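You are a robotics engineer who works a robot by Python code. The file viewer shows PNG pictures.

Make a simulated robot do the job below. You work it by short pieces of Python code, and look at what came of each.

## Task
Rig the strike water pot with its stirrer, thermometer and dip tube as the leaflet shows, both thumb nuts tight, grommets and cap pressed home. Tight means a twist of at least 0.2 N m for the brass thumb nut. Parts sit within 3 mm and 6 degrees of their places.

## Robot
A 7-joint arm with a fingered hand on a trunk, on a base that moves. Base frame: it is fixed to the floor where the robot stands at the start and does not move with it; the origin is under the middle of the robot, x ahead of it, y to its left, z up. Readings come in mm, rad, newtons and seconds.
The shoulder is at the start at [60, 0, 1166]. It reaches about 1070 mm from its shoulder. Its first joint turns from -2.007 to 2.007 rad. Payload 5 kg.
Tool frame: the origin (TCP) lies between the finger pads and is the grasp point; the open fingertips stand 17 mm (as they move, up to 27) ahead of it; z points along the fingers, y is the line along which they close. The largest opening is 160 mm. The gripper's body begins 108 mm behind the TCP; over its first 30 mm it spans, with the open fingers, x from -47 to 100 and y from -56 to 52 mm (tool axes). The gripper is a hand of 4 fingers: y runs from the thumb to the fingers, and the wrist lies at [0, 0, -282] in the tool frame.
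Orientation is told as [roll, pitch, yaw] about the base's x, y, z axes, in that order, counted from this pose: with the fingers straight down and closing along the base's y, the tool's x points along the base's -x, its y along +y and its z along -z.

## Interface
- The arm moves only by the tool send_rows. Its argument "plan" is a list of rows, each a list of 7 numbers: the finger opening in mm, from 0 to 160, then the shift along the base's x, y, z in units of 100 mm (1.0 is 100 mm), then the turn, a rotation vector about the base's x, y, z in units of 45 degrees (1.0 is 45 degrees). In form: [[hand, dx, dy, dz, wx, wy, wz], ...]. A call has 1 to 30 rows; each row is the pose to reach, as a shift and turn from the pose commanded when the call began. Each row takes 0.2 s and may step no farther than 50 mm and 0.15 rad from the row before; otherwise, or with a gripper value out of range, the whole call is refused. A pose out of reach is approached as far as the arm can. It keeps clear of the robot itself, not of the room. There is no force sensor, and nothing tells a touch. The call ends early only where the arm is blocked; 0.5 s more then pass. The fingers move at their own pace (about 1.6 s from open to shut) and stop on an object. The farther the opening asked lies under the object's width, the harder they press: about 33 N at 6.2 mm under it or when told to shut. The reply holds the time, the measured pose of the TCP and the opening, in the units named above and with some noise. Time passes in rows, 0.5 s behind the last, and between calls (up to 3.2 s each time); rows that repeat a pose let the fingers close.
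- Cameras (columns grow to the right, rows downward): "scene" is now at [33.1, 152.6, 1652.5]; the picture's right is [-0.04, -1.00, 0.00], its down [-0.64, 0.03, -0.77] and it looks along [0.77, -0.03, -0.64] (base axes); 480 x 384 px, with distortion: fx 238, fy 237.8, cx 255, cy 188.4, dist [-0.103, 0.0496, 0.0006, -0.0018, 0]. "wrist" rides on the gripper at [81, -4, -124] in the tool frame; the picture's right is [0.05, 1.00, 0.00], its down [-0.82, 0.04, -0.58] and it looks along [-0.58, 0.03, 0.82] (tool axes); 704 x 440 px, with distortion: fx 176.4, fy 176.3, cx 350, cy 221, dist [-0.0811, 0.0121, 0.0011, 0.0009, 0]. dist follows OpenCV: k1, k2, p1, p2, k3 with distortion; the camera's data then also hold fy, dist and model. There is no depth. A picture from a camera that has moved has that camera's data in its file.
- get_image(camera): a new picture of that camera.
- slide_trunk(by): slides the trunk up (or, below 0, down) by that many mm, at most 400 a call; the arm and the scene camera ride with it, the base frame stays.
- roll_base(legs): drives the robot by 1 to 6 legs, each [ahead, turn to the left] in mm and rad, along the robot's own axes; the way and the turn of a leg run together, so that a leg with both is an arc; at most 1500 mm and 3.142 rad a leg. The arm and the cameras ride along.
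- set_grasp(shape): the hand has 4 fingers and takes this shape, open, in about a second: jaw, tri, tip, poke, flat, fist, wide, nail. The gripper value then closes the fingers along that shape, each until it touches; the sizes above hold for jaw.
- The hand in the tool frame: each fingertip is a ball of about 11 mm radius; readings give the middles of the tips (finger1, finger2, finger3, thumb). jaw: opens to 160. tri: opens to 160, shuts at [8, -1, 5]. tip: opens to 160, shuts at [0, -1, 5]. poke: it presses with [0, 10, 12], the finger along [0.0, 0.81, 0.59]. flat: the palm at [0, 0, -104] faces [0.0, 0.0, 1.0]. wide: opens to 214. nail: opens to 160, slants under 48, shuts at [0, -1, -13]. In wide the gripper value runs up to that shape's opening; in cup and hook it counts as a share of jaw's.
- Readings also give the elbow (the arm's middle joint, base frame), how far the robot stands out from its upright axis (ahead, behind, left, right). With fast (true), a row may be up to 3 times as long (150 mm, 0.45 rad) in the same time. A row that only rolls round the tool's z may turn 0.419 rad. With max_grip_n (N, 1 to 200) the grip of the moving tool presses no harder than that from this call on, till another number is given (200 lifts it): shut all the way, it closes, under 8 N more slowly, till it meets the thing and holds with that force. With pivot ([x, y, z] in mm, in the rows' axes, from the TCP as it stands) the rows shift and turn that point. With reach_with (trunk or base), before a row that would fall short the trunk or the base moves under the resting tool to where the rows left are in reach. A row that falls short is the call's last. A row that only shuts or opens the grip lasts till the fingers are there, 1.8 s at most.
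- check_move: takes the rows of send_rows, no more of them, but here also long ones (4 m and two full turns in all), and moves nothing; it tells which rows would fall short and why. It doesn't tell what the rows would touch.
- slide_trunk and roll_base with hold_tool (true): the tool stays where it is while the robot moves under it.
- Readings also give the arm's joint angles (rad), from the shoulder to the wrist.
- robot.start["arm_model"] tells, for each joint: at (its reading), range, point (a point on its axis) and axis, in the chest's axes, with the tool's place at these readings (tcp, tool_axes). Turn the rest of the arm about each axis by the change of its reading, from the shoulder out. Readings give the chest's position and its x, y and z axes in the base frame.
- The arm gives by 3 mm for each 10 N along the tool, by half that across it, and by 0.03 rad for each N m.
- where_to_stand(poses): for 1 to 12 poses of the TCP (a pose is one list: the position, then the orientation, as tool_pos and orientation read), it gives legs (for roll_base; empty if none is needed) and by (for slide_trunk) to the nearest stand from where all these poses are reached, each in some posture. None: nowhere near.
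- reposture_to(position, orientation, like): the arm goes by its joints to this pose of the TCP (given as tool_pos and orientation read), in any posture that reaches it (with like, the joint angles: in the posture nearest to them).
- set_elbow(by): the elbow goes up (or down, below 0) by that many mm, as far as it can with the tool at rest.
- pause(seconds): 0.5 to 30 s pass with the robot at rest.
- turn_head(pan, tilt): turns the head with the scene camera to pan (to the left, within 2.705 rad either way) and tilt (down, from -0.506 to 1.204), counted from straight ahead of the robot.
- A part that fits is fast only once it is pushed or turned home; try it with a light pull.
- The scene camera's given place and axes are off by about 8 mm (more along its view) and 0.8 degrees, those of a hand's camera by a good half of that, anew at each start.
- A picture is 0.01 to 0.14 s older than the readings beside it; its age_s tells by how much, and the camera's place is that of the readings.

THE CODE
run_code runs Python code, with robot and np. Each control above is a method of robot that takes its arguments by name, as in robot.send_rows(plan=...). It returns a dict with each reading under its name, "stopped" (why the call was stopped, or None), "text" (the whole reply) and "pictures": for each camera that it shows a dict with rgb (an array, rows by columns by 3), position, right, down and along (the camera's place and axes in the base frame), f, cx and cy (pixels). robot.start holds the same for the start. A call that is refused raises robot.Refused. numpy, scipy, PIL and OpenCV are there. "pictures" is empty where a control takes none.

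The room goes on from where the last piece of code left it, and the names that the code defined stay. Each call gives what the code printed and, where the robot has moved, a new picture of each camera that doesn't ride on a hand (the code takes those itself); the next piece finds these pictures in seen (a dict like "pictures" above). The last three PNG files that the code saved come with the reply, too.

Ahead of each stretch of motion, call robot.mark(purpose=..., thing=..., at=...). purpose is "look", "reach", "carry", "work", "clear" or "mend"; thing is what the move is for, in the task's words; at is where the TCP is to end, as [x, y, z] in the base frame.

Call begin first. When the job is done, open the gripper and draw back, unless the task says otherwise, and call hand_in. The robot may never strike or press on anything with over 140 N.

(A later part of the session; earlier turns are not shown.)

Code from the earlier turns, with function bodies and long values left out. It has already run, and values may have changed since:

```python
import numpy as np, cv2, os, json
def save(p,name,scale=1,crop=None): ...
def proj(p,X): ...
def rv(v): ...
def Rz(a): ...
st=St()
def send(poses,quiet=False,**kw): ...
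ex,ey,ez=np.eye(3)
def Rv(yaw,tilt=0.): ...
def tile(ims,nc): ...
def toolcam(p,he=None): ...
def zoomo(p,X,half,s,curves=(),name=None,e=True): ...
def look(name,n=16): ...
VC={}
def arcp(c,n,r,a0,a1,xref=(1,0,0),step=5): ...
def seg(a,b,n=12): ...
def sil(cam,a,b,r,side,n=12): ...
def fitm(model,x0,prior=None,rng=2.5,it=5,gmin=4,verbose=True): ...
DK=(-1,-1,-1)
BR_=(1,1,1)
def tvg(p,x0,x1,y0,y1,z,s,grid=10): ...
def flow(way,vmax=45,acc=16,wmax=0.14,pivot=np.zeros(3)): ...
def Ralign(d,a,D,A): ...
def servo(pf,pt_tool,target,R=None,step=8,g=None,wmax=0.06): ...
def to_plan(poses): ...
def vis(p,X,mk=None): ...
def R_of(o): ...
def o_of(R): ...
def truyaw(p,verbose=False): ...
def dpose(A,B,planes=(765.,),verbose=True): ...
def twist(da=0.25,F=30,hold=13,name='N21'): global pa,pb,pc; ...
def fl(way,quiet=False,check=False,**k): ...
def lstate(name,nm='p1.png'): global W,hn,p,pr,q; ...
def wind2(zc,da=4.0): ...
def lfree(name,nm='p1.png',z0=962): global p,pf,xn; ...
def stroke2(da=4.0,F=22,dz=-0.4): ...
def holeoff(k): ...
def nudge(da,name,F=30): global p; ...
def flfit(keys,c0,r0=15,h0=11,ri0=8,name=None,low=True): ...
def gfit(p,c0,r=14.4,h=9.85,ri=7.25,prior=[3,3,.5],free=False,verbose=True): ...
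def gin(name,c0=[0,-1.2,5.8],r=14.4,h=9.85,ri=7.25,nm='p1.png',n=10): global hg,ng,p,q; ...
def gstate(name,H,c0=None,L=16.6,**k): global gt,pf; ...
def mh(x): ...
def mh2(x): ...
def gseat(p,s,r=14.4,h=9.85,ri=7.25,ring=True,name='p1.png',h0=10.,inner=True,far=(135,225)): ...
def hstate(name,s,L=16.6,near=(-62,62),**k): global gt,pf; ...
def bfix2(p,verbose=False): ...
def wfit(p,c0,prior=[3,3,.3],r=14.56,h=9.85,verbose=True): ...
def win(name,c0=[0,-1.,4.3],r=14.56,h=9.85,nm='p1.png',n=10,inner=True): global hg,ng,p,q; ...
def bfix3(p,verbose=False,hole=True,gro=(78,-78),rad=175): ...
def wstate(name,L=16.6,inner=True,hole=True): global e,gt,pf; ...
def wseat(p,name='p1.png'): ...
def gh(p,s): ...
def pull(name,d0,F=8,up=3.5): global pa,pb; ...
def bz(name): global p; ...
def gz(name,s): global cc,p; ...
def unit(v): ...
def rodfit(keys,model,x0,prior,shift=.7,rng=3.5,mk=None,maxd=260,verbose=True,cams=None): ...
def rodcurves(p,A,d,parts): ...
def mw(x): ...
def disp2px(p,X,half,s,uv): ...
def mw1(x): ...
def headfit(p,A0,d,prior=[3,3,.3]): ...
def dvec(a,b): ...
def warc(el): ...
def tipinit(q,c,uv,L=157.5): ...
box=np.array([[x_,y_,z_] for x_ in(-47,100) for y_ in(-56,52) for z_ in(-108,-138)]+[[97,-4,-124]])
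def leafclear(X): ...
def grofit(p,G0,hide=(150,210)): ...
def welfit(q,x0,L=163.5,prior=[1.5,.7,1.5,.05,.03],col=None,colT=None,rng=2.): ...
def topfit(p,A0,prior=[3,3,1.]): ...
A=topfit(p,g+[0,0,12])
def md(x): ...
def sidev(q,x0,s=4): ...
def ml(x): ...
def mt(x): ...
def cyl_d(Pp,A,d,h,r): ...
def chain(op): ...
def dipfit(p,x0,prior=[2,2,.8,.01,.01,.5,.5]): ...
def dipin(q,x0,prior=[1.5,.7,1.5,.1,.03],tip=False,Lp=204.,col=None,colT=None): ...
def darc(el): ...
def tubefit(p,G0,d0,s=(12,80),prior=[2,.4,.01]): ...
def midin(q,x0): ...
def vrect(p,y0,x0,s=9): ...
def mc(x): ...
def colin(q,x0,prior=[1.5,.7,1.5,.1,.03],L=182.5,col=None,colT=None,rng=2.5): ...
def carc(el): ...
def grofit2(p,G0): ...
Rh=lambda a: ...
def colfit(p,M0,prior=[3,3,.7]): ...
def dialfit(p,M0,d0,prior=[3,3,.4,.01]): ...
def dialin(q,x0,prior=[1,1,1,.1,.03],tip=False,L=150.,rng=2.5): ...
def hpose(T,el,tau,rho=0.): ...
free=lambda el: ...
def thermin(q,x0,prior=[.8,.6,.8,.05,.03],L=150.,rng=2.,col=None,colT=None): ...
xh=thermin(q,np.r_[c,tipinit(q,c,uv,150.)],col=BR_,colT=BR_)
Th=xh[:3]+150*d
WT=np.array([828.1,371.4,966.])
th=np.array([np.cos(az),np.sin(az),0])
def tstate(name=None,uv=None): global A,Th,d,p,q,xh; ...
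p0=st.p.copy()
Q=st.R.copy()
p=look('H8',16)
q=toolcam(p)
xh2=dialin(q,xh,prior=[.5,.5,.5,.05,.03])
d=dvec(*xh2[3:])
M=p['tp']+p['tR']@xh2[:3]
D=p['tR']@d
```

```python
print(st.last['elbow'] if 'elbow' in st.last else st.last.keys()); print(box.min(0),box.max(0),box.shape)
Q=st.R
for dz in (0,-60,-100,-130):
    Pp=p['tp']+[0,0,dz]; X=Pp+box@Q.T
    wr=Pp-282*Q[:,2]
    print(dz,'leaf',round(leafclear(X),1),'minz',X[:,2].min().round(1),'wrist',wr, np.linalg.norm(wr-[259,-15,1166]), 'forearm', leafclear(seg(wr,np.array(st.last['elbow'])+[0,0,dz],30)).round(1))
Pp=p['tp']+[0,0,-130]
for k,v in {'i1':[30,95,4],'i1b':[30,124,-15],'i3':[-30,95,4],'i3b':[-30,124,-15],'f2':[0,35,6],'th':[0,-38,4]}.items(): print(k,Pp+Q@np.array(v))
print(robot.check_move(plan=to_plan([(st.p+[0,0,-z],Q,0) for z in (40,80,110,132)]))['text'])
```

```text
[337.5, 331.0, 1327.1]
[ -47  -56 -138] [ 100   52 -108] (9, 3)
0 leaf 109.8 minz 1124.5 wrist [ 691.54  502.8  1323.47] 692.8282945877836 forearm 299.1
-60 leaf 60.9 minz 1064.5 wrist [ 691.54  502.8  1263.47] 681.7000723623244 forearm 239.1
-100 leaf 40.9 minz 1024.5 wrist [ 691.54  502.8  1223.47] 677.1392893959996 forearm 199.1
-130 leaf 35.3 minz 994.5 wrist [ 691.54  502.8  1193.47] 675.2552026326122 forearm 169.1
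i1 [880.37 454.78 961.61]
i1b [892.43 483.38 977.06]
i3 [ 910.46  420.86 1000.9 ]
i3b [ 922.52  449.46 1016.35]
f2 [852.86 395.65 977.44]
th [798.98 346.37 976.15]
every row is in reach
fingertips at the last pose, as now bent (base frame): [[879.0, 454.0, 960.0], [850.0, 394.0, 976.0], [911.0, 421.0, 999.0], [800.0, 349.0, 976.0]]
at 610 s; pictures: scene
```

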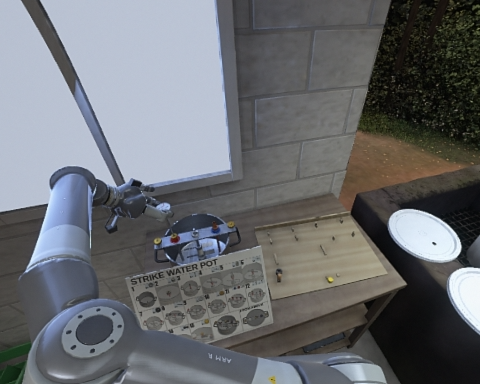

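```python
PP=np.array([0,-0.5,5.8]); Q0=st.R.copy(); c=st.p+st.R@PP; Rh=lambda a:rv(Q0[:,1]*a)@Q0
print(Rh(0.35)[:,2], leafclear(p['tp']+[0,0,-130]+box@Rh(0.35).T))
off=np.array([-0.2,0.5,0])
fl([(c+[0,0,-18]+off*.3,Q0,0),(c+[0,0,-100]+off,Rh(0.35),0)],vmax=20,acc=7,wmax=0.08,pivot=PP)
p=look('H9',16); q=toolcam(p)
xh2=dialin(q,[0,0,6.8,0.715-0.35,-0.04],prior=[1,1,1,.1,.03]); d=dvec(*xh2[3:]); X1=fitm.X
M=p['tp']+p['tR']@xh2[:3]; D=p['tR']@d; print(M,D)
zoomo(q,xh2[:3]+d*15,(55,55),8,curves=X1,name='p1.png')
save(p['rgb'][::-1,::-1],'p2.png',2)
```

```text
[ 0.27 -0.23 -0.93] 56.211260889759366
t 611.9 pos [824.7, 374.6, 1013.2] ori [0.041, -0.365, -0.825] w 44.2 err [1.03 1.64 2.09] stopped None q [-1.407, 1.047, -1.082, 1.26, 0.192, 1.347, -0.757]
H9 tool [ 825.04  374.19 1013.04] -cmd [1.36 1.22 1.93] rot err [-0. -0.  0.] w 44.2
x [-1.619, 0.049, 9.619, 0.328, -0.036] sd [0.24, 0.09, 0.39, 0.0, 0.0]
  res ['-0.08/0.16(21/21)', '0.13/0.15(17/21)', '0.04/0.14(23/23)']
[ 828.72  370.86 1004.65] [ 0.03 -0.03 -1.  ]
at 612 s; pictures: scene, p1.png, p2.png
```

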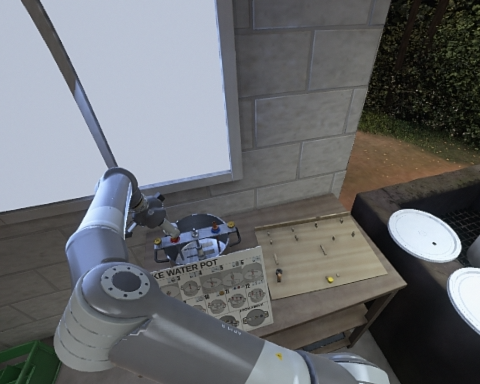

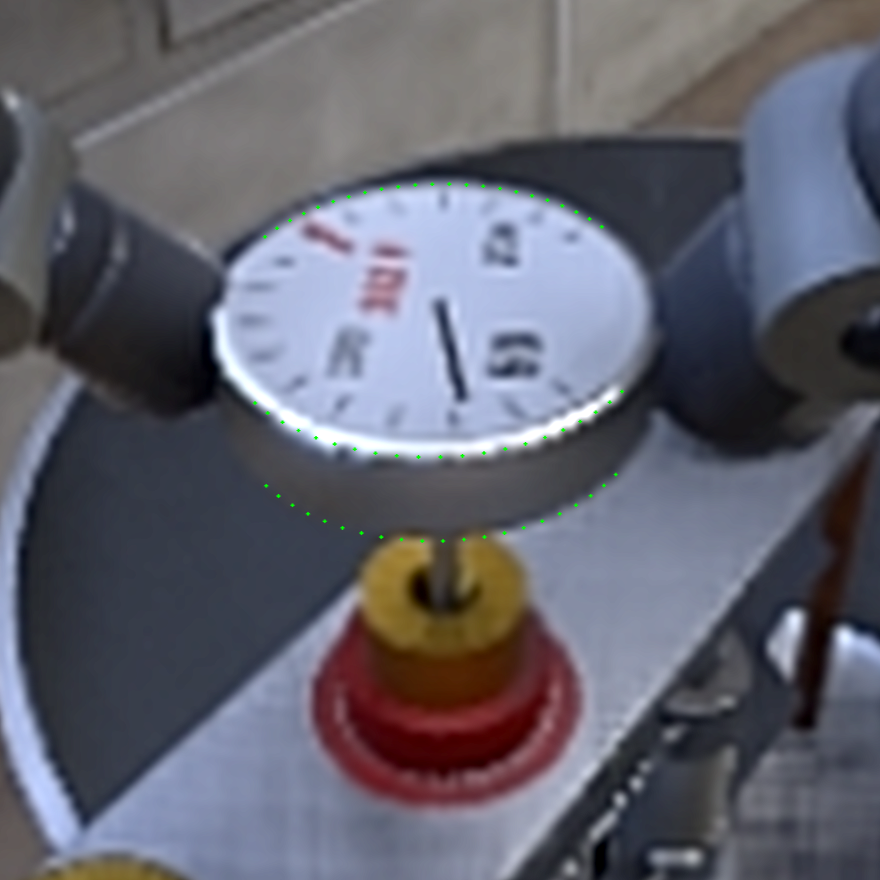

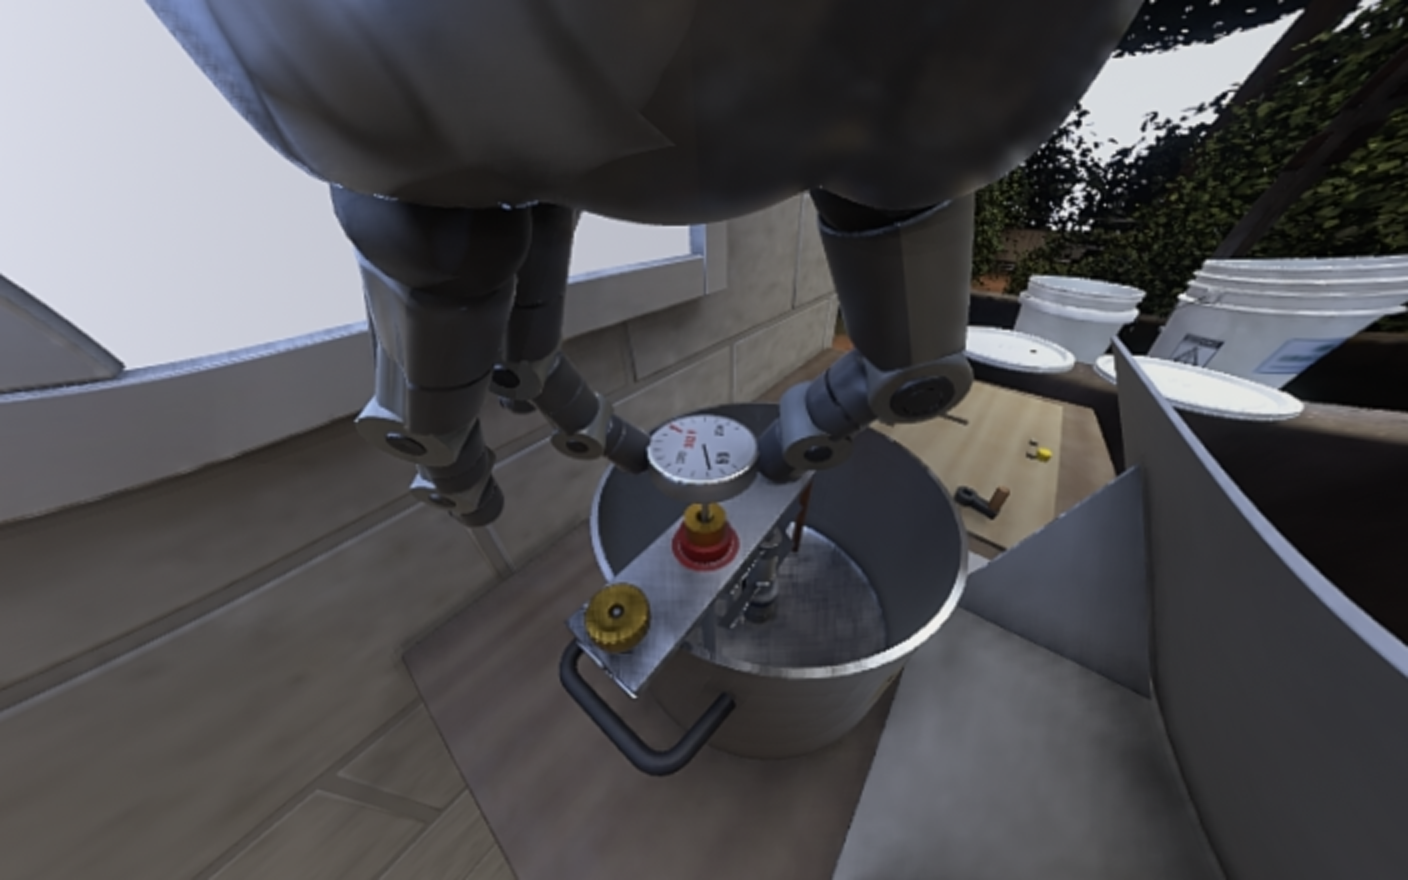

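```python
p0=st.p.copy(); Q=st.R.copy()
fl([(p0+[-0.4,0.3,-33],Q,0)],vmax=10,acc=4)
p=look('H10',16); q=toolcam(p)
xh3=dialin(q,xh2,prior=[1,1,2,.1,.03]); d=dvec(*xh3[3:]); X1=fitm.X
M=p['tp']+p['tR']@xh3[:3]; D=p['tR']@d; print(M,D); print(st.last['fingertips'])
zoomo(q,xh3[:3]+d*15,(55,55),8,curves=X1,name='p1.png')
```

```text
t 613.1 pos [825.5, 373.4, 982.4] ori [0.046, -0.367, -0.827] w 44.2 err [2.23 0.14 4.29] stopped None q [-1.405, 1.077, -1.056, 1.286, 0.23, 1.279, -0.73]
H10 tool [825.51 373.07 982.22] -cmd [ 2.24 -0.19  4.11] rot err [ 0.   -0.01  0.  ] w 44.2
x [-2.581, 0.247, 10.218, 0.315, -0.026] sd [0.26, 0.09, 0.41, 0.0, 0.0]
  res ['-0.00/0.12(21/21)', '0.05/0.20(20/21)', '0.01/0.09(23/23)']
[830.15 369.08 973.63] [ 0.05 -0.03 -1.  ]
[[30.5, 93.4, 5.1], [1.3, 31.9, 5.7], [-29.7, 97.1, 5.2], [0.6, -34.6, 3.6]]
at 613 s; pictures: scene, p1.png
```

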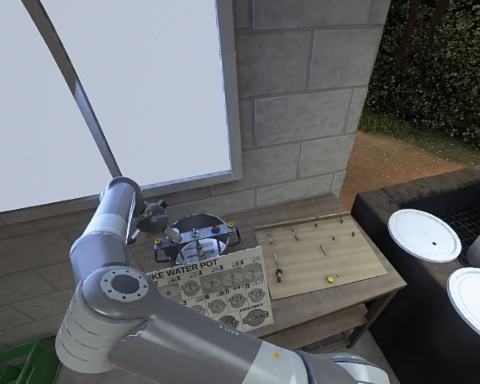

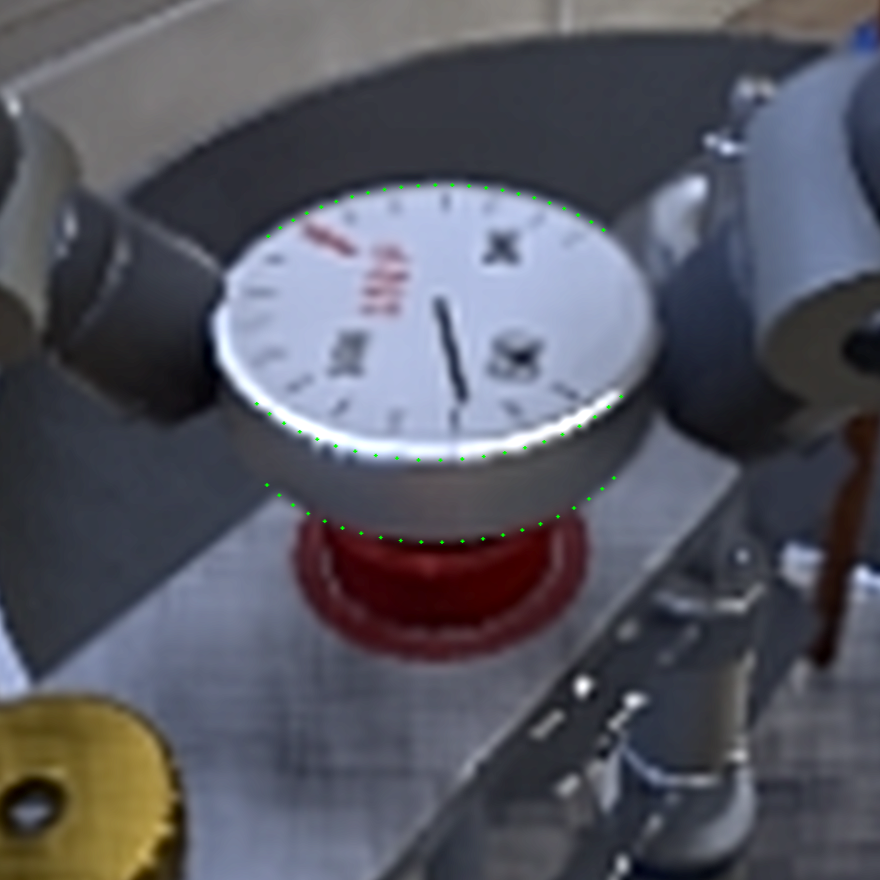

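```python
Cc=np.array([722,-16,785.])
ims=[];L=[]
for k,v in VC.items():
    c_=(Cc-v['position']); dist=np.linalg.norm(c_)
    if c_@v['along']<20: continue
    if not vis(v,np.array([Cc,[736,-18,780],[700,-13,810]])).all(): continue
    L.append((round(dist),k,np.round(v['position']).tolist(),np.round(proj(v,Cc)).tolist()))
L.sort(); print(*L[:30],sep='\n')
ims=[]
for _,k,_,_ in L[:12]:
    im=zoomo(VC[k],Cc,(40,32),5); cv2.putText(im,k,(5,20),0,.7,(255,255,0),2); ims.append(im)
save(tile(ims,4),'p1.png')
```

```text
(139, 'K4', [748.0, -23.0, 921.0], [338.0, 144.0])
(159, 'K1', [753.0, -21.0, 941.0], [346.0, 145.0])
(223, 'Q2', [884.0, 62.0, 917.0], [206.0, 242.0])
(224, 'Tw1', [816.0, -107.0, 967.0], [287.0, 67.0])
(236, 'Q1', [882.0, 59.0, 942.0], [223.0, 223.0])
(239, 'N3', [901.0, -18.0, 943.0], [128.0, 97.0])
(243, 'Tw5', [796.0, 25.0, 1013.0], [280.0, 96.0])
(246, 'N1', [903.0, -18.0, 951.0], [136.0, 98.0])
(328, 'S1', [902.0, -184.0, 1002.0], [174.0, 95.0])
(335, 'Tw6', [812.0, 141.0, 1067.0], [296.0, 139.0])
(369, 'N15b', [781.0, 177.0, 1093.0], [219.0, 99.0])
(369, 'N16b', [780.0, 177.0, 1094.0], [219.0, 99.0])
(369, 'N17a', [901.0, 81.0, 1093.0], [483.0, 102.0])
(369, 'N17b', [780.0, 176.0, 1094.0], [219.0, 99.0])
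(369, 'N18b', [781.0, 176.0, 1094.0], [219.0, 98.0])
(370, 'N13', [781.0, 176.0, 1095.0], [220.0, 99.0])
(370, 'N14a', [901.0, 81.0, 1095.0], [483.0, 103.0])
(370, 'N14b', [780.0, 177.0, 1095.0], [220.0, 100.0])
(370, 'N15a', [902.0, 81.0, 1094.0], [483.0, 104.0])
(370, 'N16a', [902.0, 81.0, 1093.0], [483.0, 103.0])
(370, 'N18a', [902.0, 81.0, 1094.0], [484.0, 103.0])
(370, 'N9', [780.0, 177.0, 1096.0], [220.0, 100.0])
(371, 'N8', [780.0, 177.0, 1096.0], [220.0, 100.0])
(372, 'N10', [901.0, 81.0, 1096.0], [483.0, 104.0])
(373, 'N21b', [906.0, 85.0, 1093.0], [484.0, 114.0])
(373, 'N21c', [906.0, 84.0, 1093.0], [484.0, 111.0])
(374, 'N7', [781.0, 177.0, 1100.0], [222.0, 100.0])
(375, 'N19a', [900.0, 78.0, 1102.0], [478.0, 108.0])
(376, 'N6', [781.0, 176.0, 1103.0], [223.0, 99.0])
(380, 'N5', [781.0, 176.0, 1108.0], [225.0, 99.0])
at 613 s; pictures: p1.png
```

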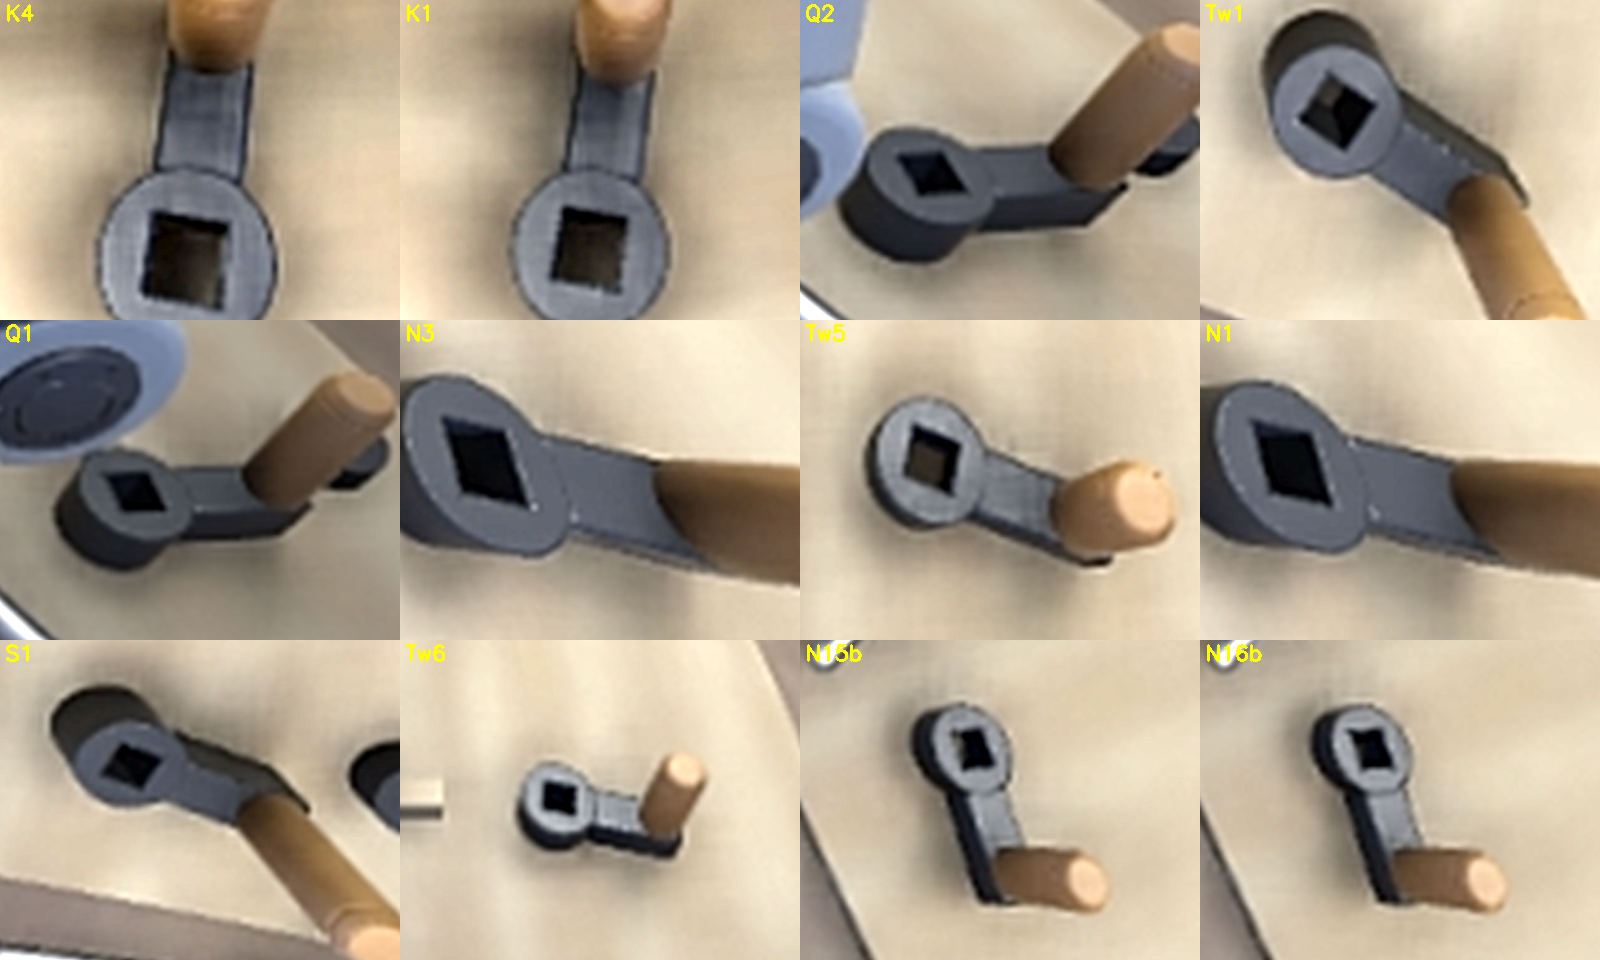

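```python
def crk(cam,c,Rk,g,parts='hsaw'):
    # c: hub top centre, Rk: crank axes (x toward the handle, z up); g: r,h,sq,aw,az,ho,hr,hz
    r,h,sq,aw,az,ho,hr,hz=g; U,W_,N=Rk.T; o=[]; xr=cam['position']-c
    if 'h' in parts:
        o+=[(cam,arcp(c,N,r,55,305,U,7),None,c)]
        e=np.degrees(np.arctan2(xr@W_,xr@U))%360
        if np.linalg.norm(xr-N*(xr@N))>50:
            a0,a1=max(e-60,50),min(e+60,310)
            if a1-a0>20: o+=[(cam,arcp(c-N*h,N,r,a0,a1,U,8),None,c-N*h/2)]
    if 's' in parts:
        for a,b in((U,W_),(-U,W_),(W_,U),(-W_,U)): o+=[(cam,seg(c+a*sq-b*sq*.65,c+a*sq+b*sq*.65,6),BR_,c)]
    if 'a' in parts:
        for s_ in(1,-1): o+=[(cam,seg(c+U*14+W_*aw*s_-N*az,c+U*25+W_*aw*s_-N*az,7),None,c+U*20-N*az)]
    if 'w' in parts:
        b=c+U*ho
        if np.linalg.norm((cam['position']-b)-N*((cam['position']-b)@N))>90:
            o+=[(cam,sil(cam,b+N*12,b+N*(hz-4),hr,s_,10),None,b+N*20) for s_ in(1,-1)]
            o+=[(cam,arcp(b+N*hz,N,hr-1.8,130,230,cam['position']-b,20),None,b+N*hz)]
    return o
ks=['K4','K1','Q2','Tw1','Q1','Tw5','N3','Tw6']
g0=[12,13.5,5,7,2,36,7.5,34]
c0=np.array([736.3,-18.1,780.5]); a0=np.arctan2(5,-36)
ims=[]
for k in ks:
    im=zoomo(VC[k],np.array([716,-16,788.]),(50,40),4,curves=[X for _,X,_,_ in crk(VC[k],c0,Rz(a0),g0)]); cv2.putText(im,k,(5,20),0,.7,(255,255,0),2); ims.append(im)
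save(tile(ims,4),'p1.png')
```

```text
at 613 s; pictures: p1.png
```

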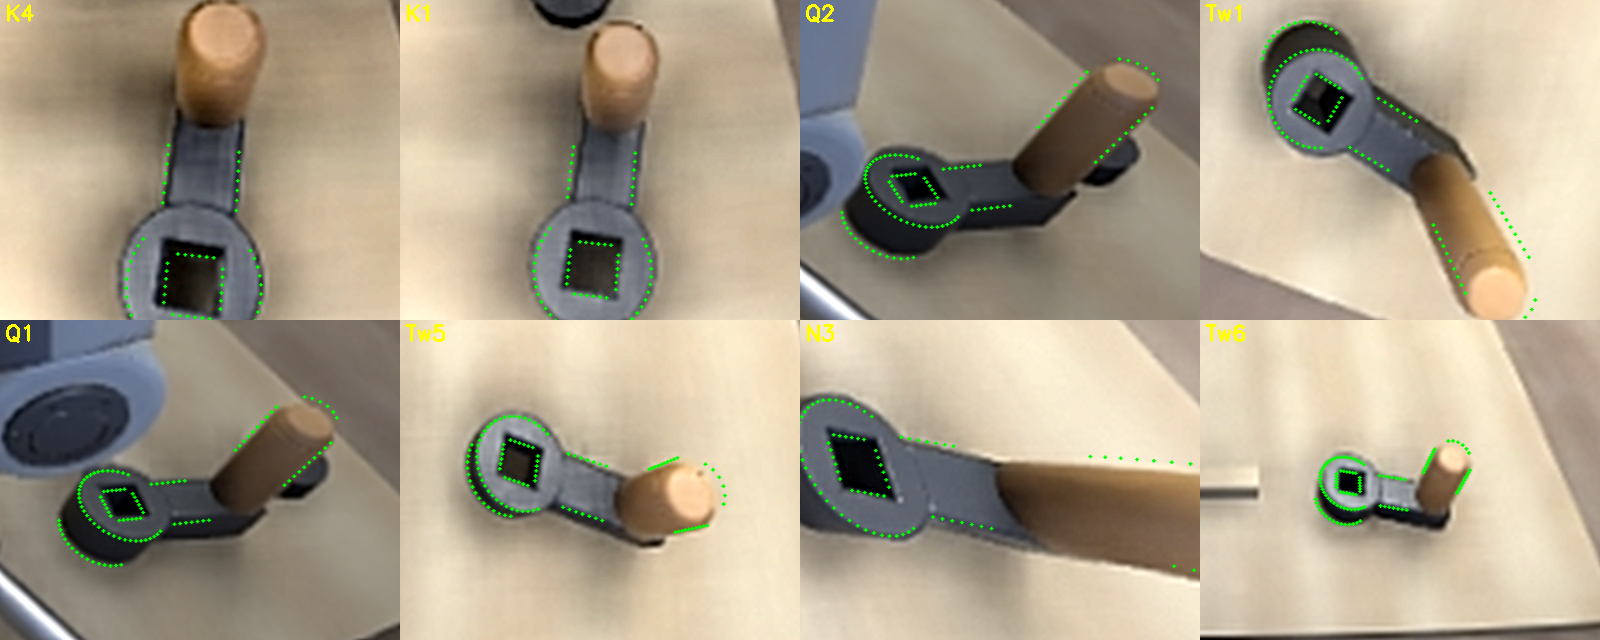

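```python
ks=['K4','K1','Q2','Tw1','Q1','Tw5','Tw6','S1']
def shf(v,d): o=dict(v); o['position']=v['position']+np.array(d); return o
def m(x):
    o=[]
    for i,k in enumerate(ks):
        cam=VC[k]; dd=x[12+3*i:15+3*i]
        o+=crkf(cam,x[:3]+dd,Rz(x[3]),x[4:12],k)
    return o
_e={}
def crkf(cam,c,Rk,g,key,parts='hsaw'):
    r,h,sq,aw,az,ho,hr,hz=g; U,W_,N=Rk.T; o=[]; xr=cam['position']-c
    if key not in _e: _e[key]=(np.degrees(np.arctan2(xr@W_,xr@U))%360,np.linalg.norm(xr-N*(xr@N)),np.linalg.norm((xr-U*ho)[:2]))
    e,hd,hd2=_e[key]
    o+=[(cam,arcp(c,N,r,55,305,U,7),None,c)]
    if hd>50:
        a0,a1=max(e-60,50),min(e+60,310)
        if a1-a0>20: o+=[(cam,arcp(c-N*h,N,r,a0,a1,U,8),None,c-N*h/2)]
    for a,b in((U,W_),(-U,W_),(W_,U),(-W_,U)): o+=[(cam,seg(c+a*sq-b*sq*.65,c+a*sq+b*sq*.65,6),BR_,c)]
    for s_ in(1,-1): o+=[(cam,seg(c+U*14+W_*aw*s_-N*az,c+U*25+W_*aw*s_-N*az,7),None,c+U*20-N*az)]
    b=c+U*ho
    if hd2>90:
        o+=[(cam,sil(cam,b+N*12,b+N*(hz-4),hr,s_,10),None,b+N*20) for s_ in(1,-1)]
        o+=[(cam,arcp(b+N*hz,N,hr-1.8,130,230,cam['position']-b,20),None,b+N*hz)]
    else: o+=[(cam,arcp(b+N*(hz-2.5),N,hr,-80,80,U,16),None,b+N*(hz-2.5))]
    return o
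x0=np.r_[735.6,-18.3,781,a0,[12.6,14,5.4,6.3,2,35,6.5,34],np.zeros(3*len(ks))]
xk=fitm(m,x0,[3,3,2,.1]+[1,2,1,1,2,3,1,3]+[1.,1,.7]*len(ks),rng=3,it=9)
ims=[]
for i,k in enumerate(ks):
    im=zoomo(VC[k],np.array([716,-16,788.]),(50,40),4,curves=[X for _,X,_,_ in crkf(VC[k],xk[:3]+xk[12+3*i:15+3*i],Rz(xk[3]),xk[4:12],k)]); cv2.putText(im,k,(5,20),0,.7,(255,255,0),2); ims.append(im)
save(tile(ims,4),'p1.png')
```

```text
x [735.402, -18.271, 780.835, 2.943, 12.865, 13.671, 5.636, 6.466, 0.412, 34.127, 7.377, 31.887, -0.54, 0.211, -2.333, -0.154, 0.78, -1.621, 0.215, -0.204, 1.515, -0.22, 0.305, 0.932, 0.044, -0.517, 0.708, 0.79, -0.344, 1.069, -0.559, -0.543, 0.226, 0.398, 0.315, -0.517] sd [0.43, 0.36, 0.57, 0.0, 0.04, 0.08, 0.03, 0.04, 0.08, 0.11, 0.03, 0.12, 0.41, 0.36, 0.34, 0.4, 0.36, 0.36, 0.45, 0.42, 0.34, 0.37, 0.46, 0.33, 0.45, 0.42, 0.35, 0.38, 0.37, 0.44, 0.39, 0.54, 0.53, 0.45, 0.61, 0.37]
  res ['0.05/0.30(36/36)', '-0.59/0.06(6/6)', '-0.22/0.15(6/6)', '-0.93/0.00(1/6)', '0.08/0.31(5/6)', '0.05/0.11(4/7)', '-0.08/0.18(7/7)', '0.27/0.26(8/11)', '0.07/0.33(36/36)', '-0.39/0.09(6/6)', '-0.18/0.21(6/6)', '-0.78/0.08(6/6)', '0.60/0.06(6/6)', '0.10/0.19(5/7)', '-0.18/0.16(7/7)', '0.43/0.47(10/11)', '-0.02/0.21(36/36)', '0.03/0.14(16/16)', '0.17/0.05(6/6)', '0.44/0.13(6/6)', '0.16/0.07(6/6)', '0.08/0.07(6/6)', '0.07/0.09(7/7)', '-0.16/0.11(7/7)', '-0.07/0.14(9/10)', '-0.12/0.07(10/10)', '-0.28/0.15(6/6)', '0.01/0.32(35/36)', '-0.05/0.08(16/16)', '0.09/0.05(6/6)', '-0.15/0.12(6/6)', '-0.07/0.07(6/6)', '0.16/0.03(6/6)', '0.30/0.21(7/7)', '-0.01/0.07(7/7)', '0.03/0.08(10/10)', '-0.09/0.11(10/10)', '0.01/0.11(6/6)', '0.06/0.30(36/36)', '0.01/0.13(16/16)', '0.27/0.05(6/6)', '0.19/0.12(6/6)', '0.14/0.07(6/6)', '0.16/0.08(6/6)', '0.01/0.11(7/7)', '0.02/0.10(7/7)', '-0.16/0.26(9/10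)', '0.01/0.07(10/10)', '-0.12/0.09(5/6)', '0.09/0.29(34/36)', '-0.12/0.23(15/15)', '-0.04/0.11(6/6)', '-0.12/0.08(6/6)', '0.24/0.07(6/6)', '-0.44/0.13(6/6)', '-0.03/0.16(7/7)', '0.20/0.13(7/7)', '-0.08/0.10(10/10)', '0.00/0.07(10/10)', '0.01/0.51(6/6)', '-0.10/0.30(35/36)', '-0.01/0.07(15/15)', '-0.24/0.06(6/6)', '0.02/0.06(6/6)', '0.17/0.08(6/6)', '-0.16/0.09(6/6)', '-0.14/0.13(7/7)', '-0.23/0.09(7/7)', '-0.00/0.03(10/10)', '0.00/0.07(10/10)', '0.68/0.16(5/6)', '-0.02/0.23(32/36)', '0.02/0.09(16/16)', '0.22/0.06(6/6)', '0.31/0.03(6/6)', '0.24/0.11(6/6)', '0.10/0.12(6/6)', '0.10/0.20(7/7)', '0.05/0.06(7/7)', '0.05/0.30(10/10)', '0.03/0.05(10/10)', '-0.01/0.16(6/6)']
at 613 s; pictures: p1.png
```

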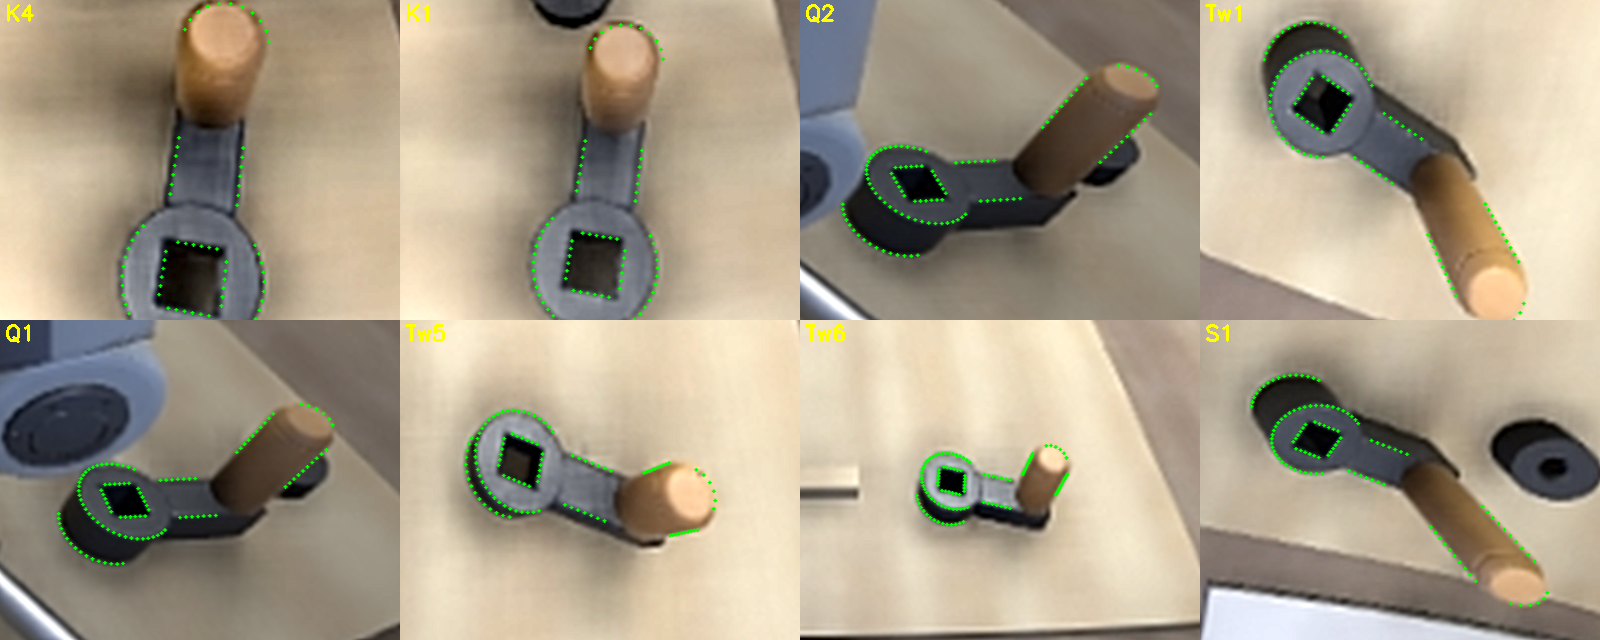

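```python
CK=np.array([735.4,-18.3,781.]); ak=2.96; gk=np.array([12.9,13.8,5.65,6.6,1.,34.2,7.35,32.])
Rk=Rv(ak-2*np.pi); print(Rk)
HANDP=np.vstack([box,[[x,y,z] for x in(-42,42) for y,z in((135,-30),(124,-4),(100,15))],[[x,-y,z] for x in(-15,15) for y,z in((100,-60),(60,5))],[[0,0,19.4]],[[x,y,-z] for x in(-55,55) for y in(-55,55) for z in(200,280,340)]])
PT=np.array([0,-1.,0]); tgt=np.r_[CK[:2],835.]-Rk@PT
p0=st.p.copy(); Q0=st.R.copy()
way=[(p0+[-8,6,55],Q0,66),(np.array([835,260,1075.]),Rv(-1.4),60),(np.array([810,60,1040.]),Rv(-2.6),50),(np.array([752,-15,915.]),Rk,44),(tgt,Rk,44)]
rows=flow(way,vmax=45,acc=14,wmax=0.14); print(len(rows))
for r_,Q,g in rows:
    X=r_+HANDP@Q.T; rad=np.linalg.norm(X[:,:2]-[841.35,293.8],axis=1)
    print(np.round(r_),g,round(leafclear(X)),'pot z',np.round(X[rad<190,2].min()) if (rad<190).any() else None)
print(robot.check_move(plan=to_plan(rows[::2]+rows[-1:]))['text'])
save(tvg(VC['Tw6'],640,900,-260,60,767,4),'p1.png')
```

```text
[[ 0.98 -0.18  0.  ]
 [-0.18 -0.98  0.  ]
 [ 0.    0.   -1.  ]]
24
[820. 376. 995.] 66 59 pot z 970.0
[ 816.  379. 1029.] 66 80 pot z 1004.0
[ 817.  372. 1046.] 60 94 pot z 1024.0
[ 822.  352. 1058.] 60 105 pot z 1039.0
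[ 827.  323. 1067.] 60 115 pot z 1048.0
[ 832.  291. 1073.] 60 117 pot z 1053.0
[ 835.  263. 1075.] 60 118 pot z 1056.0
[ 835.  240. 1075.] 50 114 pot z 1055.0
[ 834.  216. 1073.] 50 109 pot z 1054.0
[ 832.  191. 1071.] 50 103 pot z 1051.0
[ 829.  167. 1068.] 50 98 pot z 1048.0
[ 826.  143. 1064.] 50 93 pot z 1044.0
[ 823.  120. 1059.] 50 88 pot z 1039.0
[ 819.   98. 1053.] 50 84 pot z 1048.0
[ 815.   78. 1047.] 50 81 pot z 1042.0
[ 810.   60. 1040.] 44 79 pot z 1035.0
[ 803.   42. 1028.] 44 76 pot z 1088.0
[ 792.   24. 1009.] 44 73 pot z 1069.0
[780.   8. 984.] 44 67 pot z None
[767.  -5. 956.] 44 49 pot z None
[755. -14. 925.] 44 29 pot z None
[745. -18. 886.] 44 24 pot z None
[738. -19. 852.] 44 30 pot z None
[735. -19. 835.] 44 21 pot z None
every row is in reach
fingertips at the last pose, as now bent (base frame): [[749.0, -116.0, 831.0], [730.0, -50.0, 830.0], [689.0, -108.0, 831.0], [743.0, 16.0, 834.0]]
at 613 s; pictures: scene, p1.png
```

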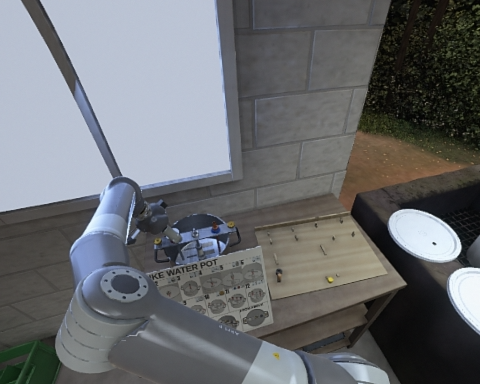

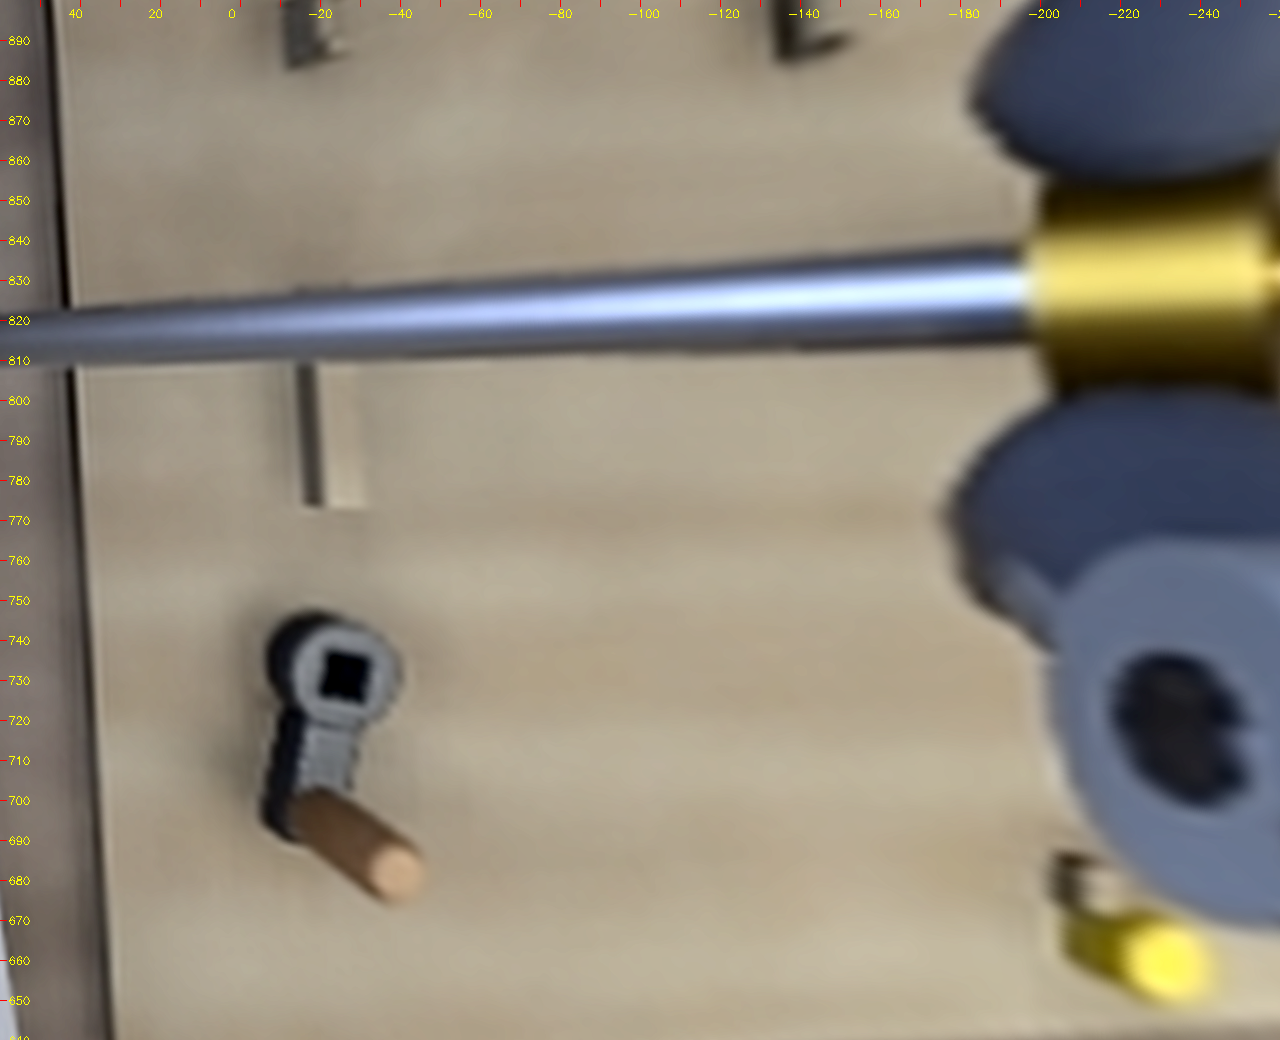

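```python
for i,(pp,RR,g,r) in enumerate(st.log):
    if (pp[1]>-60 and pp[1]<60 and pp[2]<850) or i>len(st.log)-16:
        wr=pp-282*RR[:,2]; e=np.array(r['elbow'])
        print(i,np.round(pp),'yaw',round(r['orientation'][2],2),'elbow',np.round(e),'fore',round(leafclear(seg(wr,e,40))),'hand',round(leafclear(seg(pp,wr,20))),np.round(r.get('joints',r.get('joint_angles',[0])),2))
```

```text
69 [869. -24. 812.] yaw -1.86 elbow [ 582.   -9. 1377.] fore 187 hand 190 [0]
70 [869. -24. 786.] yaw -1.86 elbow [ 595.   -7. 1363.] fore 174 hand 189 [0]
71 [869. -24. 786.] yaw -1.87 elbow [ 594.   -5. 1364.] fore 173 hand 189 [0]
72 [868. -24. 804.] yaw -1.86 elbow [ 586.   -8. 1375.] fore 182 hand 189 [0]
78 [668. -22. 815.] yaw 3.06 elbow [ 516.   31. 1452.] fore 115 hand 81 [0]
79 [666. -23. 767.] yaw 3.06 elbow [ 546.   29. 1425.] fore 88 hand 77 [0]
80 [666. -23. 766.] yaw 3.06 elbow [ 550.   28. 1422.] fore 87 hand 77 [0]
81 [666. -23. 766.] yaw 3.06 elbow [ 550.   28. 1422.] fore 87 hand 77 [0]
82 [666. -23. 766.] yaw 3.06 elbow [ 546.   32. 1423.] fore 87 hand 77 [0]
83 [664. -24. 791.] yaw 3.06 elbow [ 525.   33. 1440.] fore 98 hand 79 [0]
86 [826.  20. 795.] yaw -1.89 elbow [ 579.   18. 1383.] fore 143 hand 140 [0]
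87 [826.  19. 764.] yaw -1.92 elbow [ 592.   18. 1363.] fore 128 hand 141 [0]
88 [825.  19. 780.] yaw -1.92 elbow [ 582.   17. 1376.] fore 135 hand 139 [0]
275 [ 851.  219. 1150.] yaw -1.09 elbow [ 362.  299. 1368.] fore 292 hand 219 [0]
276 [ 851.  218. 1133.] yaw -1.09 elbow [ 366.  301. 1362.] fore 277 hand 209 [0]
277 [851. 215. 998.] yaw -1.06 elbow [ 454.  202. 1418.] fore 288 hand 176 [0]
278 [852. 214. 967.] yaw -1.06 elbow [ 486.  172. 1417.] fore 275 hand 178 [0]
279 [ 852.  212. 1012.] yaw -1.06 elbow [ 477.  164. 1433.] fore 312 hand 179 [0]
280 [ 868. -433.  819.] yaw -1.48 elbow [ 586. -214. 1234.] fore 364 hand 549 [0]
281 [ 872. -435.  797.] yaw -1.49 elbow [ 585. -220. 1213.] fore 357 hand 555 [0]
282 [ 869. -433.  826.] yaw -1.49 elbow [ 586. -213. 1236.] fore 364 hand 549 [0]
283 [ 870. -364.  923.] yaw -1.51 elbow [ 612.   70. 1300.] fore 238 hand 334 [0]
284 [ 867. -311.  982.] yaw -1.51 elbow [ 585.  129. 1322.] fore 244 hand 306 [0]
285 [ 825.  374. 1130.] yaw -0.84 elbow [ 347.  326. 1330.] fore 315 hand 205 [0]
286 [ 824.  375. 1122.] yaw -0.85 elbow [ 339.  330. 1333.] fore 310 hand 200 [0]
287 [ 823.  374. 1110.] yaw -0.84 elbow [ 338.  331. 1327.] fore 299 hand 194 [0]
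288 [ 824.  373. 1011.] yaw -0.82 elbow [ 379.  307. 1343.] fore 265 hand 167 [0]
289 [823. 373. 978.] yaw -0.83 elbow [ 382.  314. 1334.] fore 236 hand 158 [0]
at 613 s; pictures: none, as the robot has not moved
```

```python
robot.mark(purpose='clear',thing='thermometer',at=[817,379,1033])
p0=st.p.copy(); Q0=st.R.copy()
send([(p0+[0,0,1],Q0,68),(p0+[0,0,2],Q0,68)])
p=look('H11',16); q=toolcam(p)
xh4=dialin(q,xh3,prior=[2,2,2,.1,.03]); d=dvec(*xh4[3:]); X1=fitm.X
M=p['tp']+p['tR']@xh4[:3]; D=p['tR']@d; print(M,D); print(st.last['fingertips'])
zoomo(q,xh4[:3]+d*15,(75,55),8,curves=X1,name='p1.png')
```

```text
t 614.0 pos [823.5, 374.8, 982.2] ori [0.045, -0.365, -0.826] w 58.1 err [0.23 1.54 2.09] stopped None q [-1.405, 1.075, -1.054, 1.286, 0.229, 1.283, -0.73]
H11 tool [823.6  374.71 981.78] -cmd [0.32 1.45 1.67] rot err [ 0. -0.  0.] w 58.1
x [-5.011, 1.019, 10.554, 0.342, -0.034] sd [0.28, 0.09, 0.43, 0.0, 0.0]
  res ['-0.04/0.20(21/21)', '0.04/0.13(20/21)', '0.02/0.09(23/23)']
[830.4  369.52 973.76] [ 0.02 -0.01 -1.  ]
[[30.3, 99.5, 2.8], [-0.3, 39.2, 6.0], [-30.0, 100.2, 3.0], [0.2, -41.2, 2.8]]
at 614 s; pictures: scene, p1.png
```

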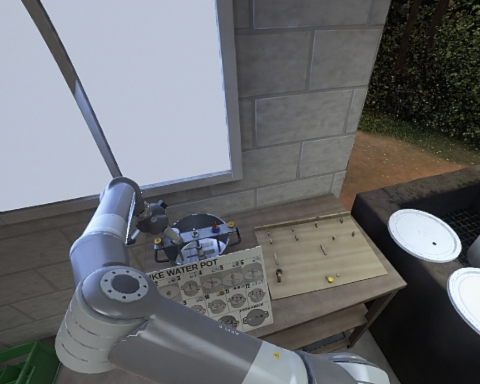

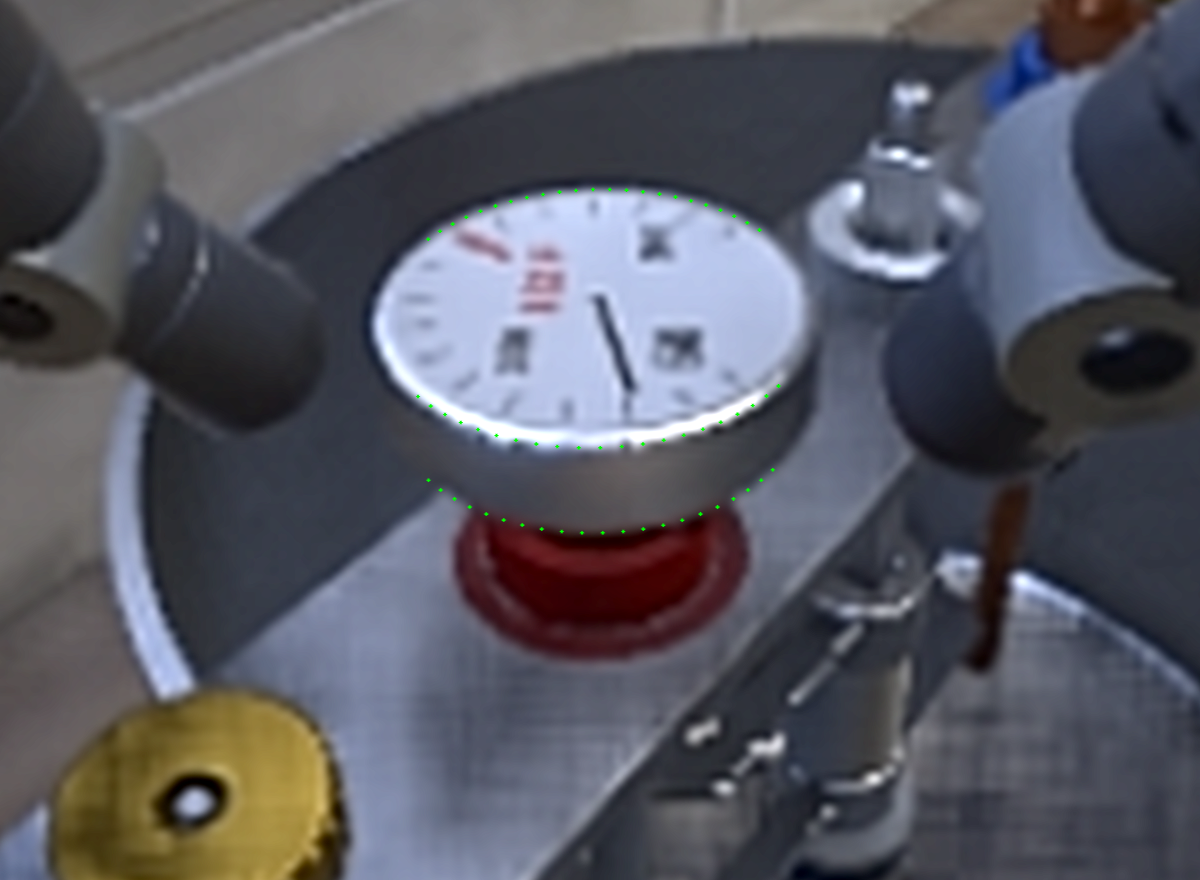

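```python
robot.mark(purpose='reach',thing='crank',at=[735,-18,787])
p0=st.p.copy(); Q0=st.R.copy()
tgt=np.r_[CK[:2],826.]-Rk@PT
way=[(p0+[-6,5,55],Q0,68),(np.array([835,260,1075.]),Rv(-1.4),60),(np.array([815,50,1040.]),Rv(-2.6),50),(np.array([757,-22,915.]),Rk,46),(tgt,Rk,46)]
fl(way,vmax=45,acc=14,wmax=0.14); print(st.last['elbow'],st.last['fingertips'])
p=look('C1',16); _e.pop('C1',None)
xc=fitm(lambda x:crkf(p,x[:3],Rz(x[3]),gk,'C1'),np.r_[CK,ak],[3,3,.5,.1],rng=3,it=8)
zoomo(p,np.array([722,-16,785.]),(60,50),9,curves=fitm.X,name='p1.png'); save(p['rgb'][::-1,::-1],'p2.png',2)
```

```text
t 619.4 pos [736.3, -18.2, 827.7] ori [-0.006, -0.004, 2.961] w 45.0 err [1.08 1.08 1.7 ] stopped None q [-1.072, 1.393, -1.318, 2.023, 1.077, 1.513, 0.293]
[506.6, 278.9, 1227.4] [[30.1, 124.7, -14.3], [-0.2, 32.8, 6.1], [-29.9, 122.3, -12.8], [-0.2, -34.8, 3.6]]
C1 tool [736.03 -19.09 828.27] -cmd [0.81 0.2  2.27] rot err [0.01 0.   0.  ] w 45.0
x [735.611, -18.441, 780.454, 2.947] sd [0.14, 0.06, 0.3, 0.0]
  res ['0.18/0.45(33/36)', '-0.12/0.06(16/16)', '0.14/0.14(6/6)', '-0.17/0.08(6/6)', '-0.11/0.07(6/6)', '0.16/0.07(6/6)', '-0.12/0.11(7/7)', '-0.32/0.13(7/7)', '-0.00/0.18(10/10)', '0.00/0.04(10/10)', '0.14/0.12(6/6)']
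at 619 s; pictures: scene, p1.png, p2.png
```

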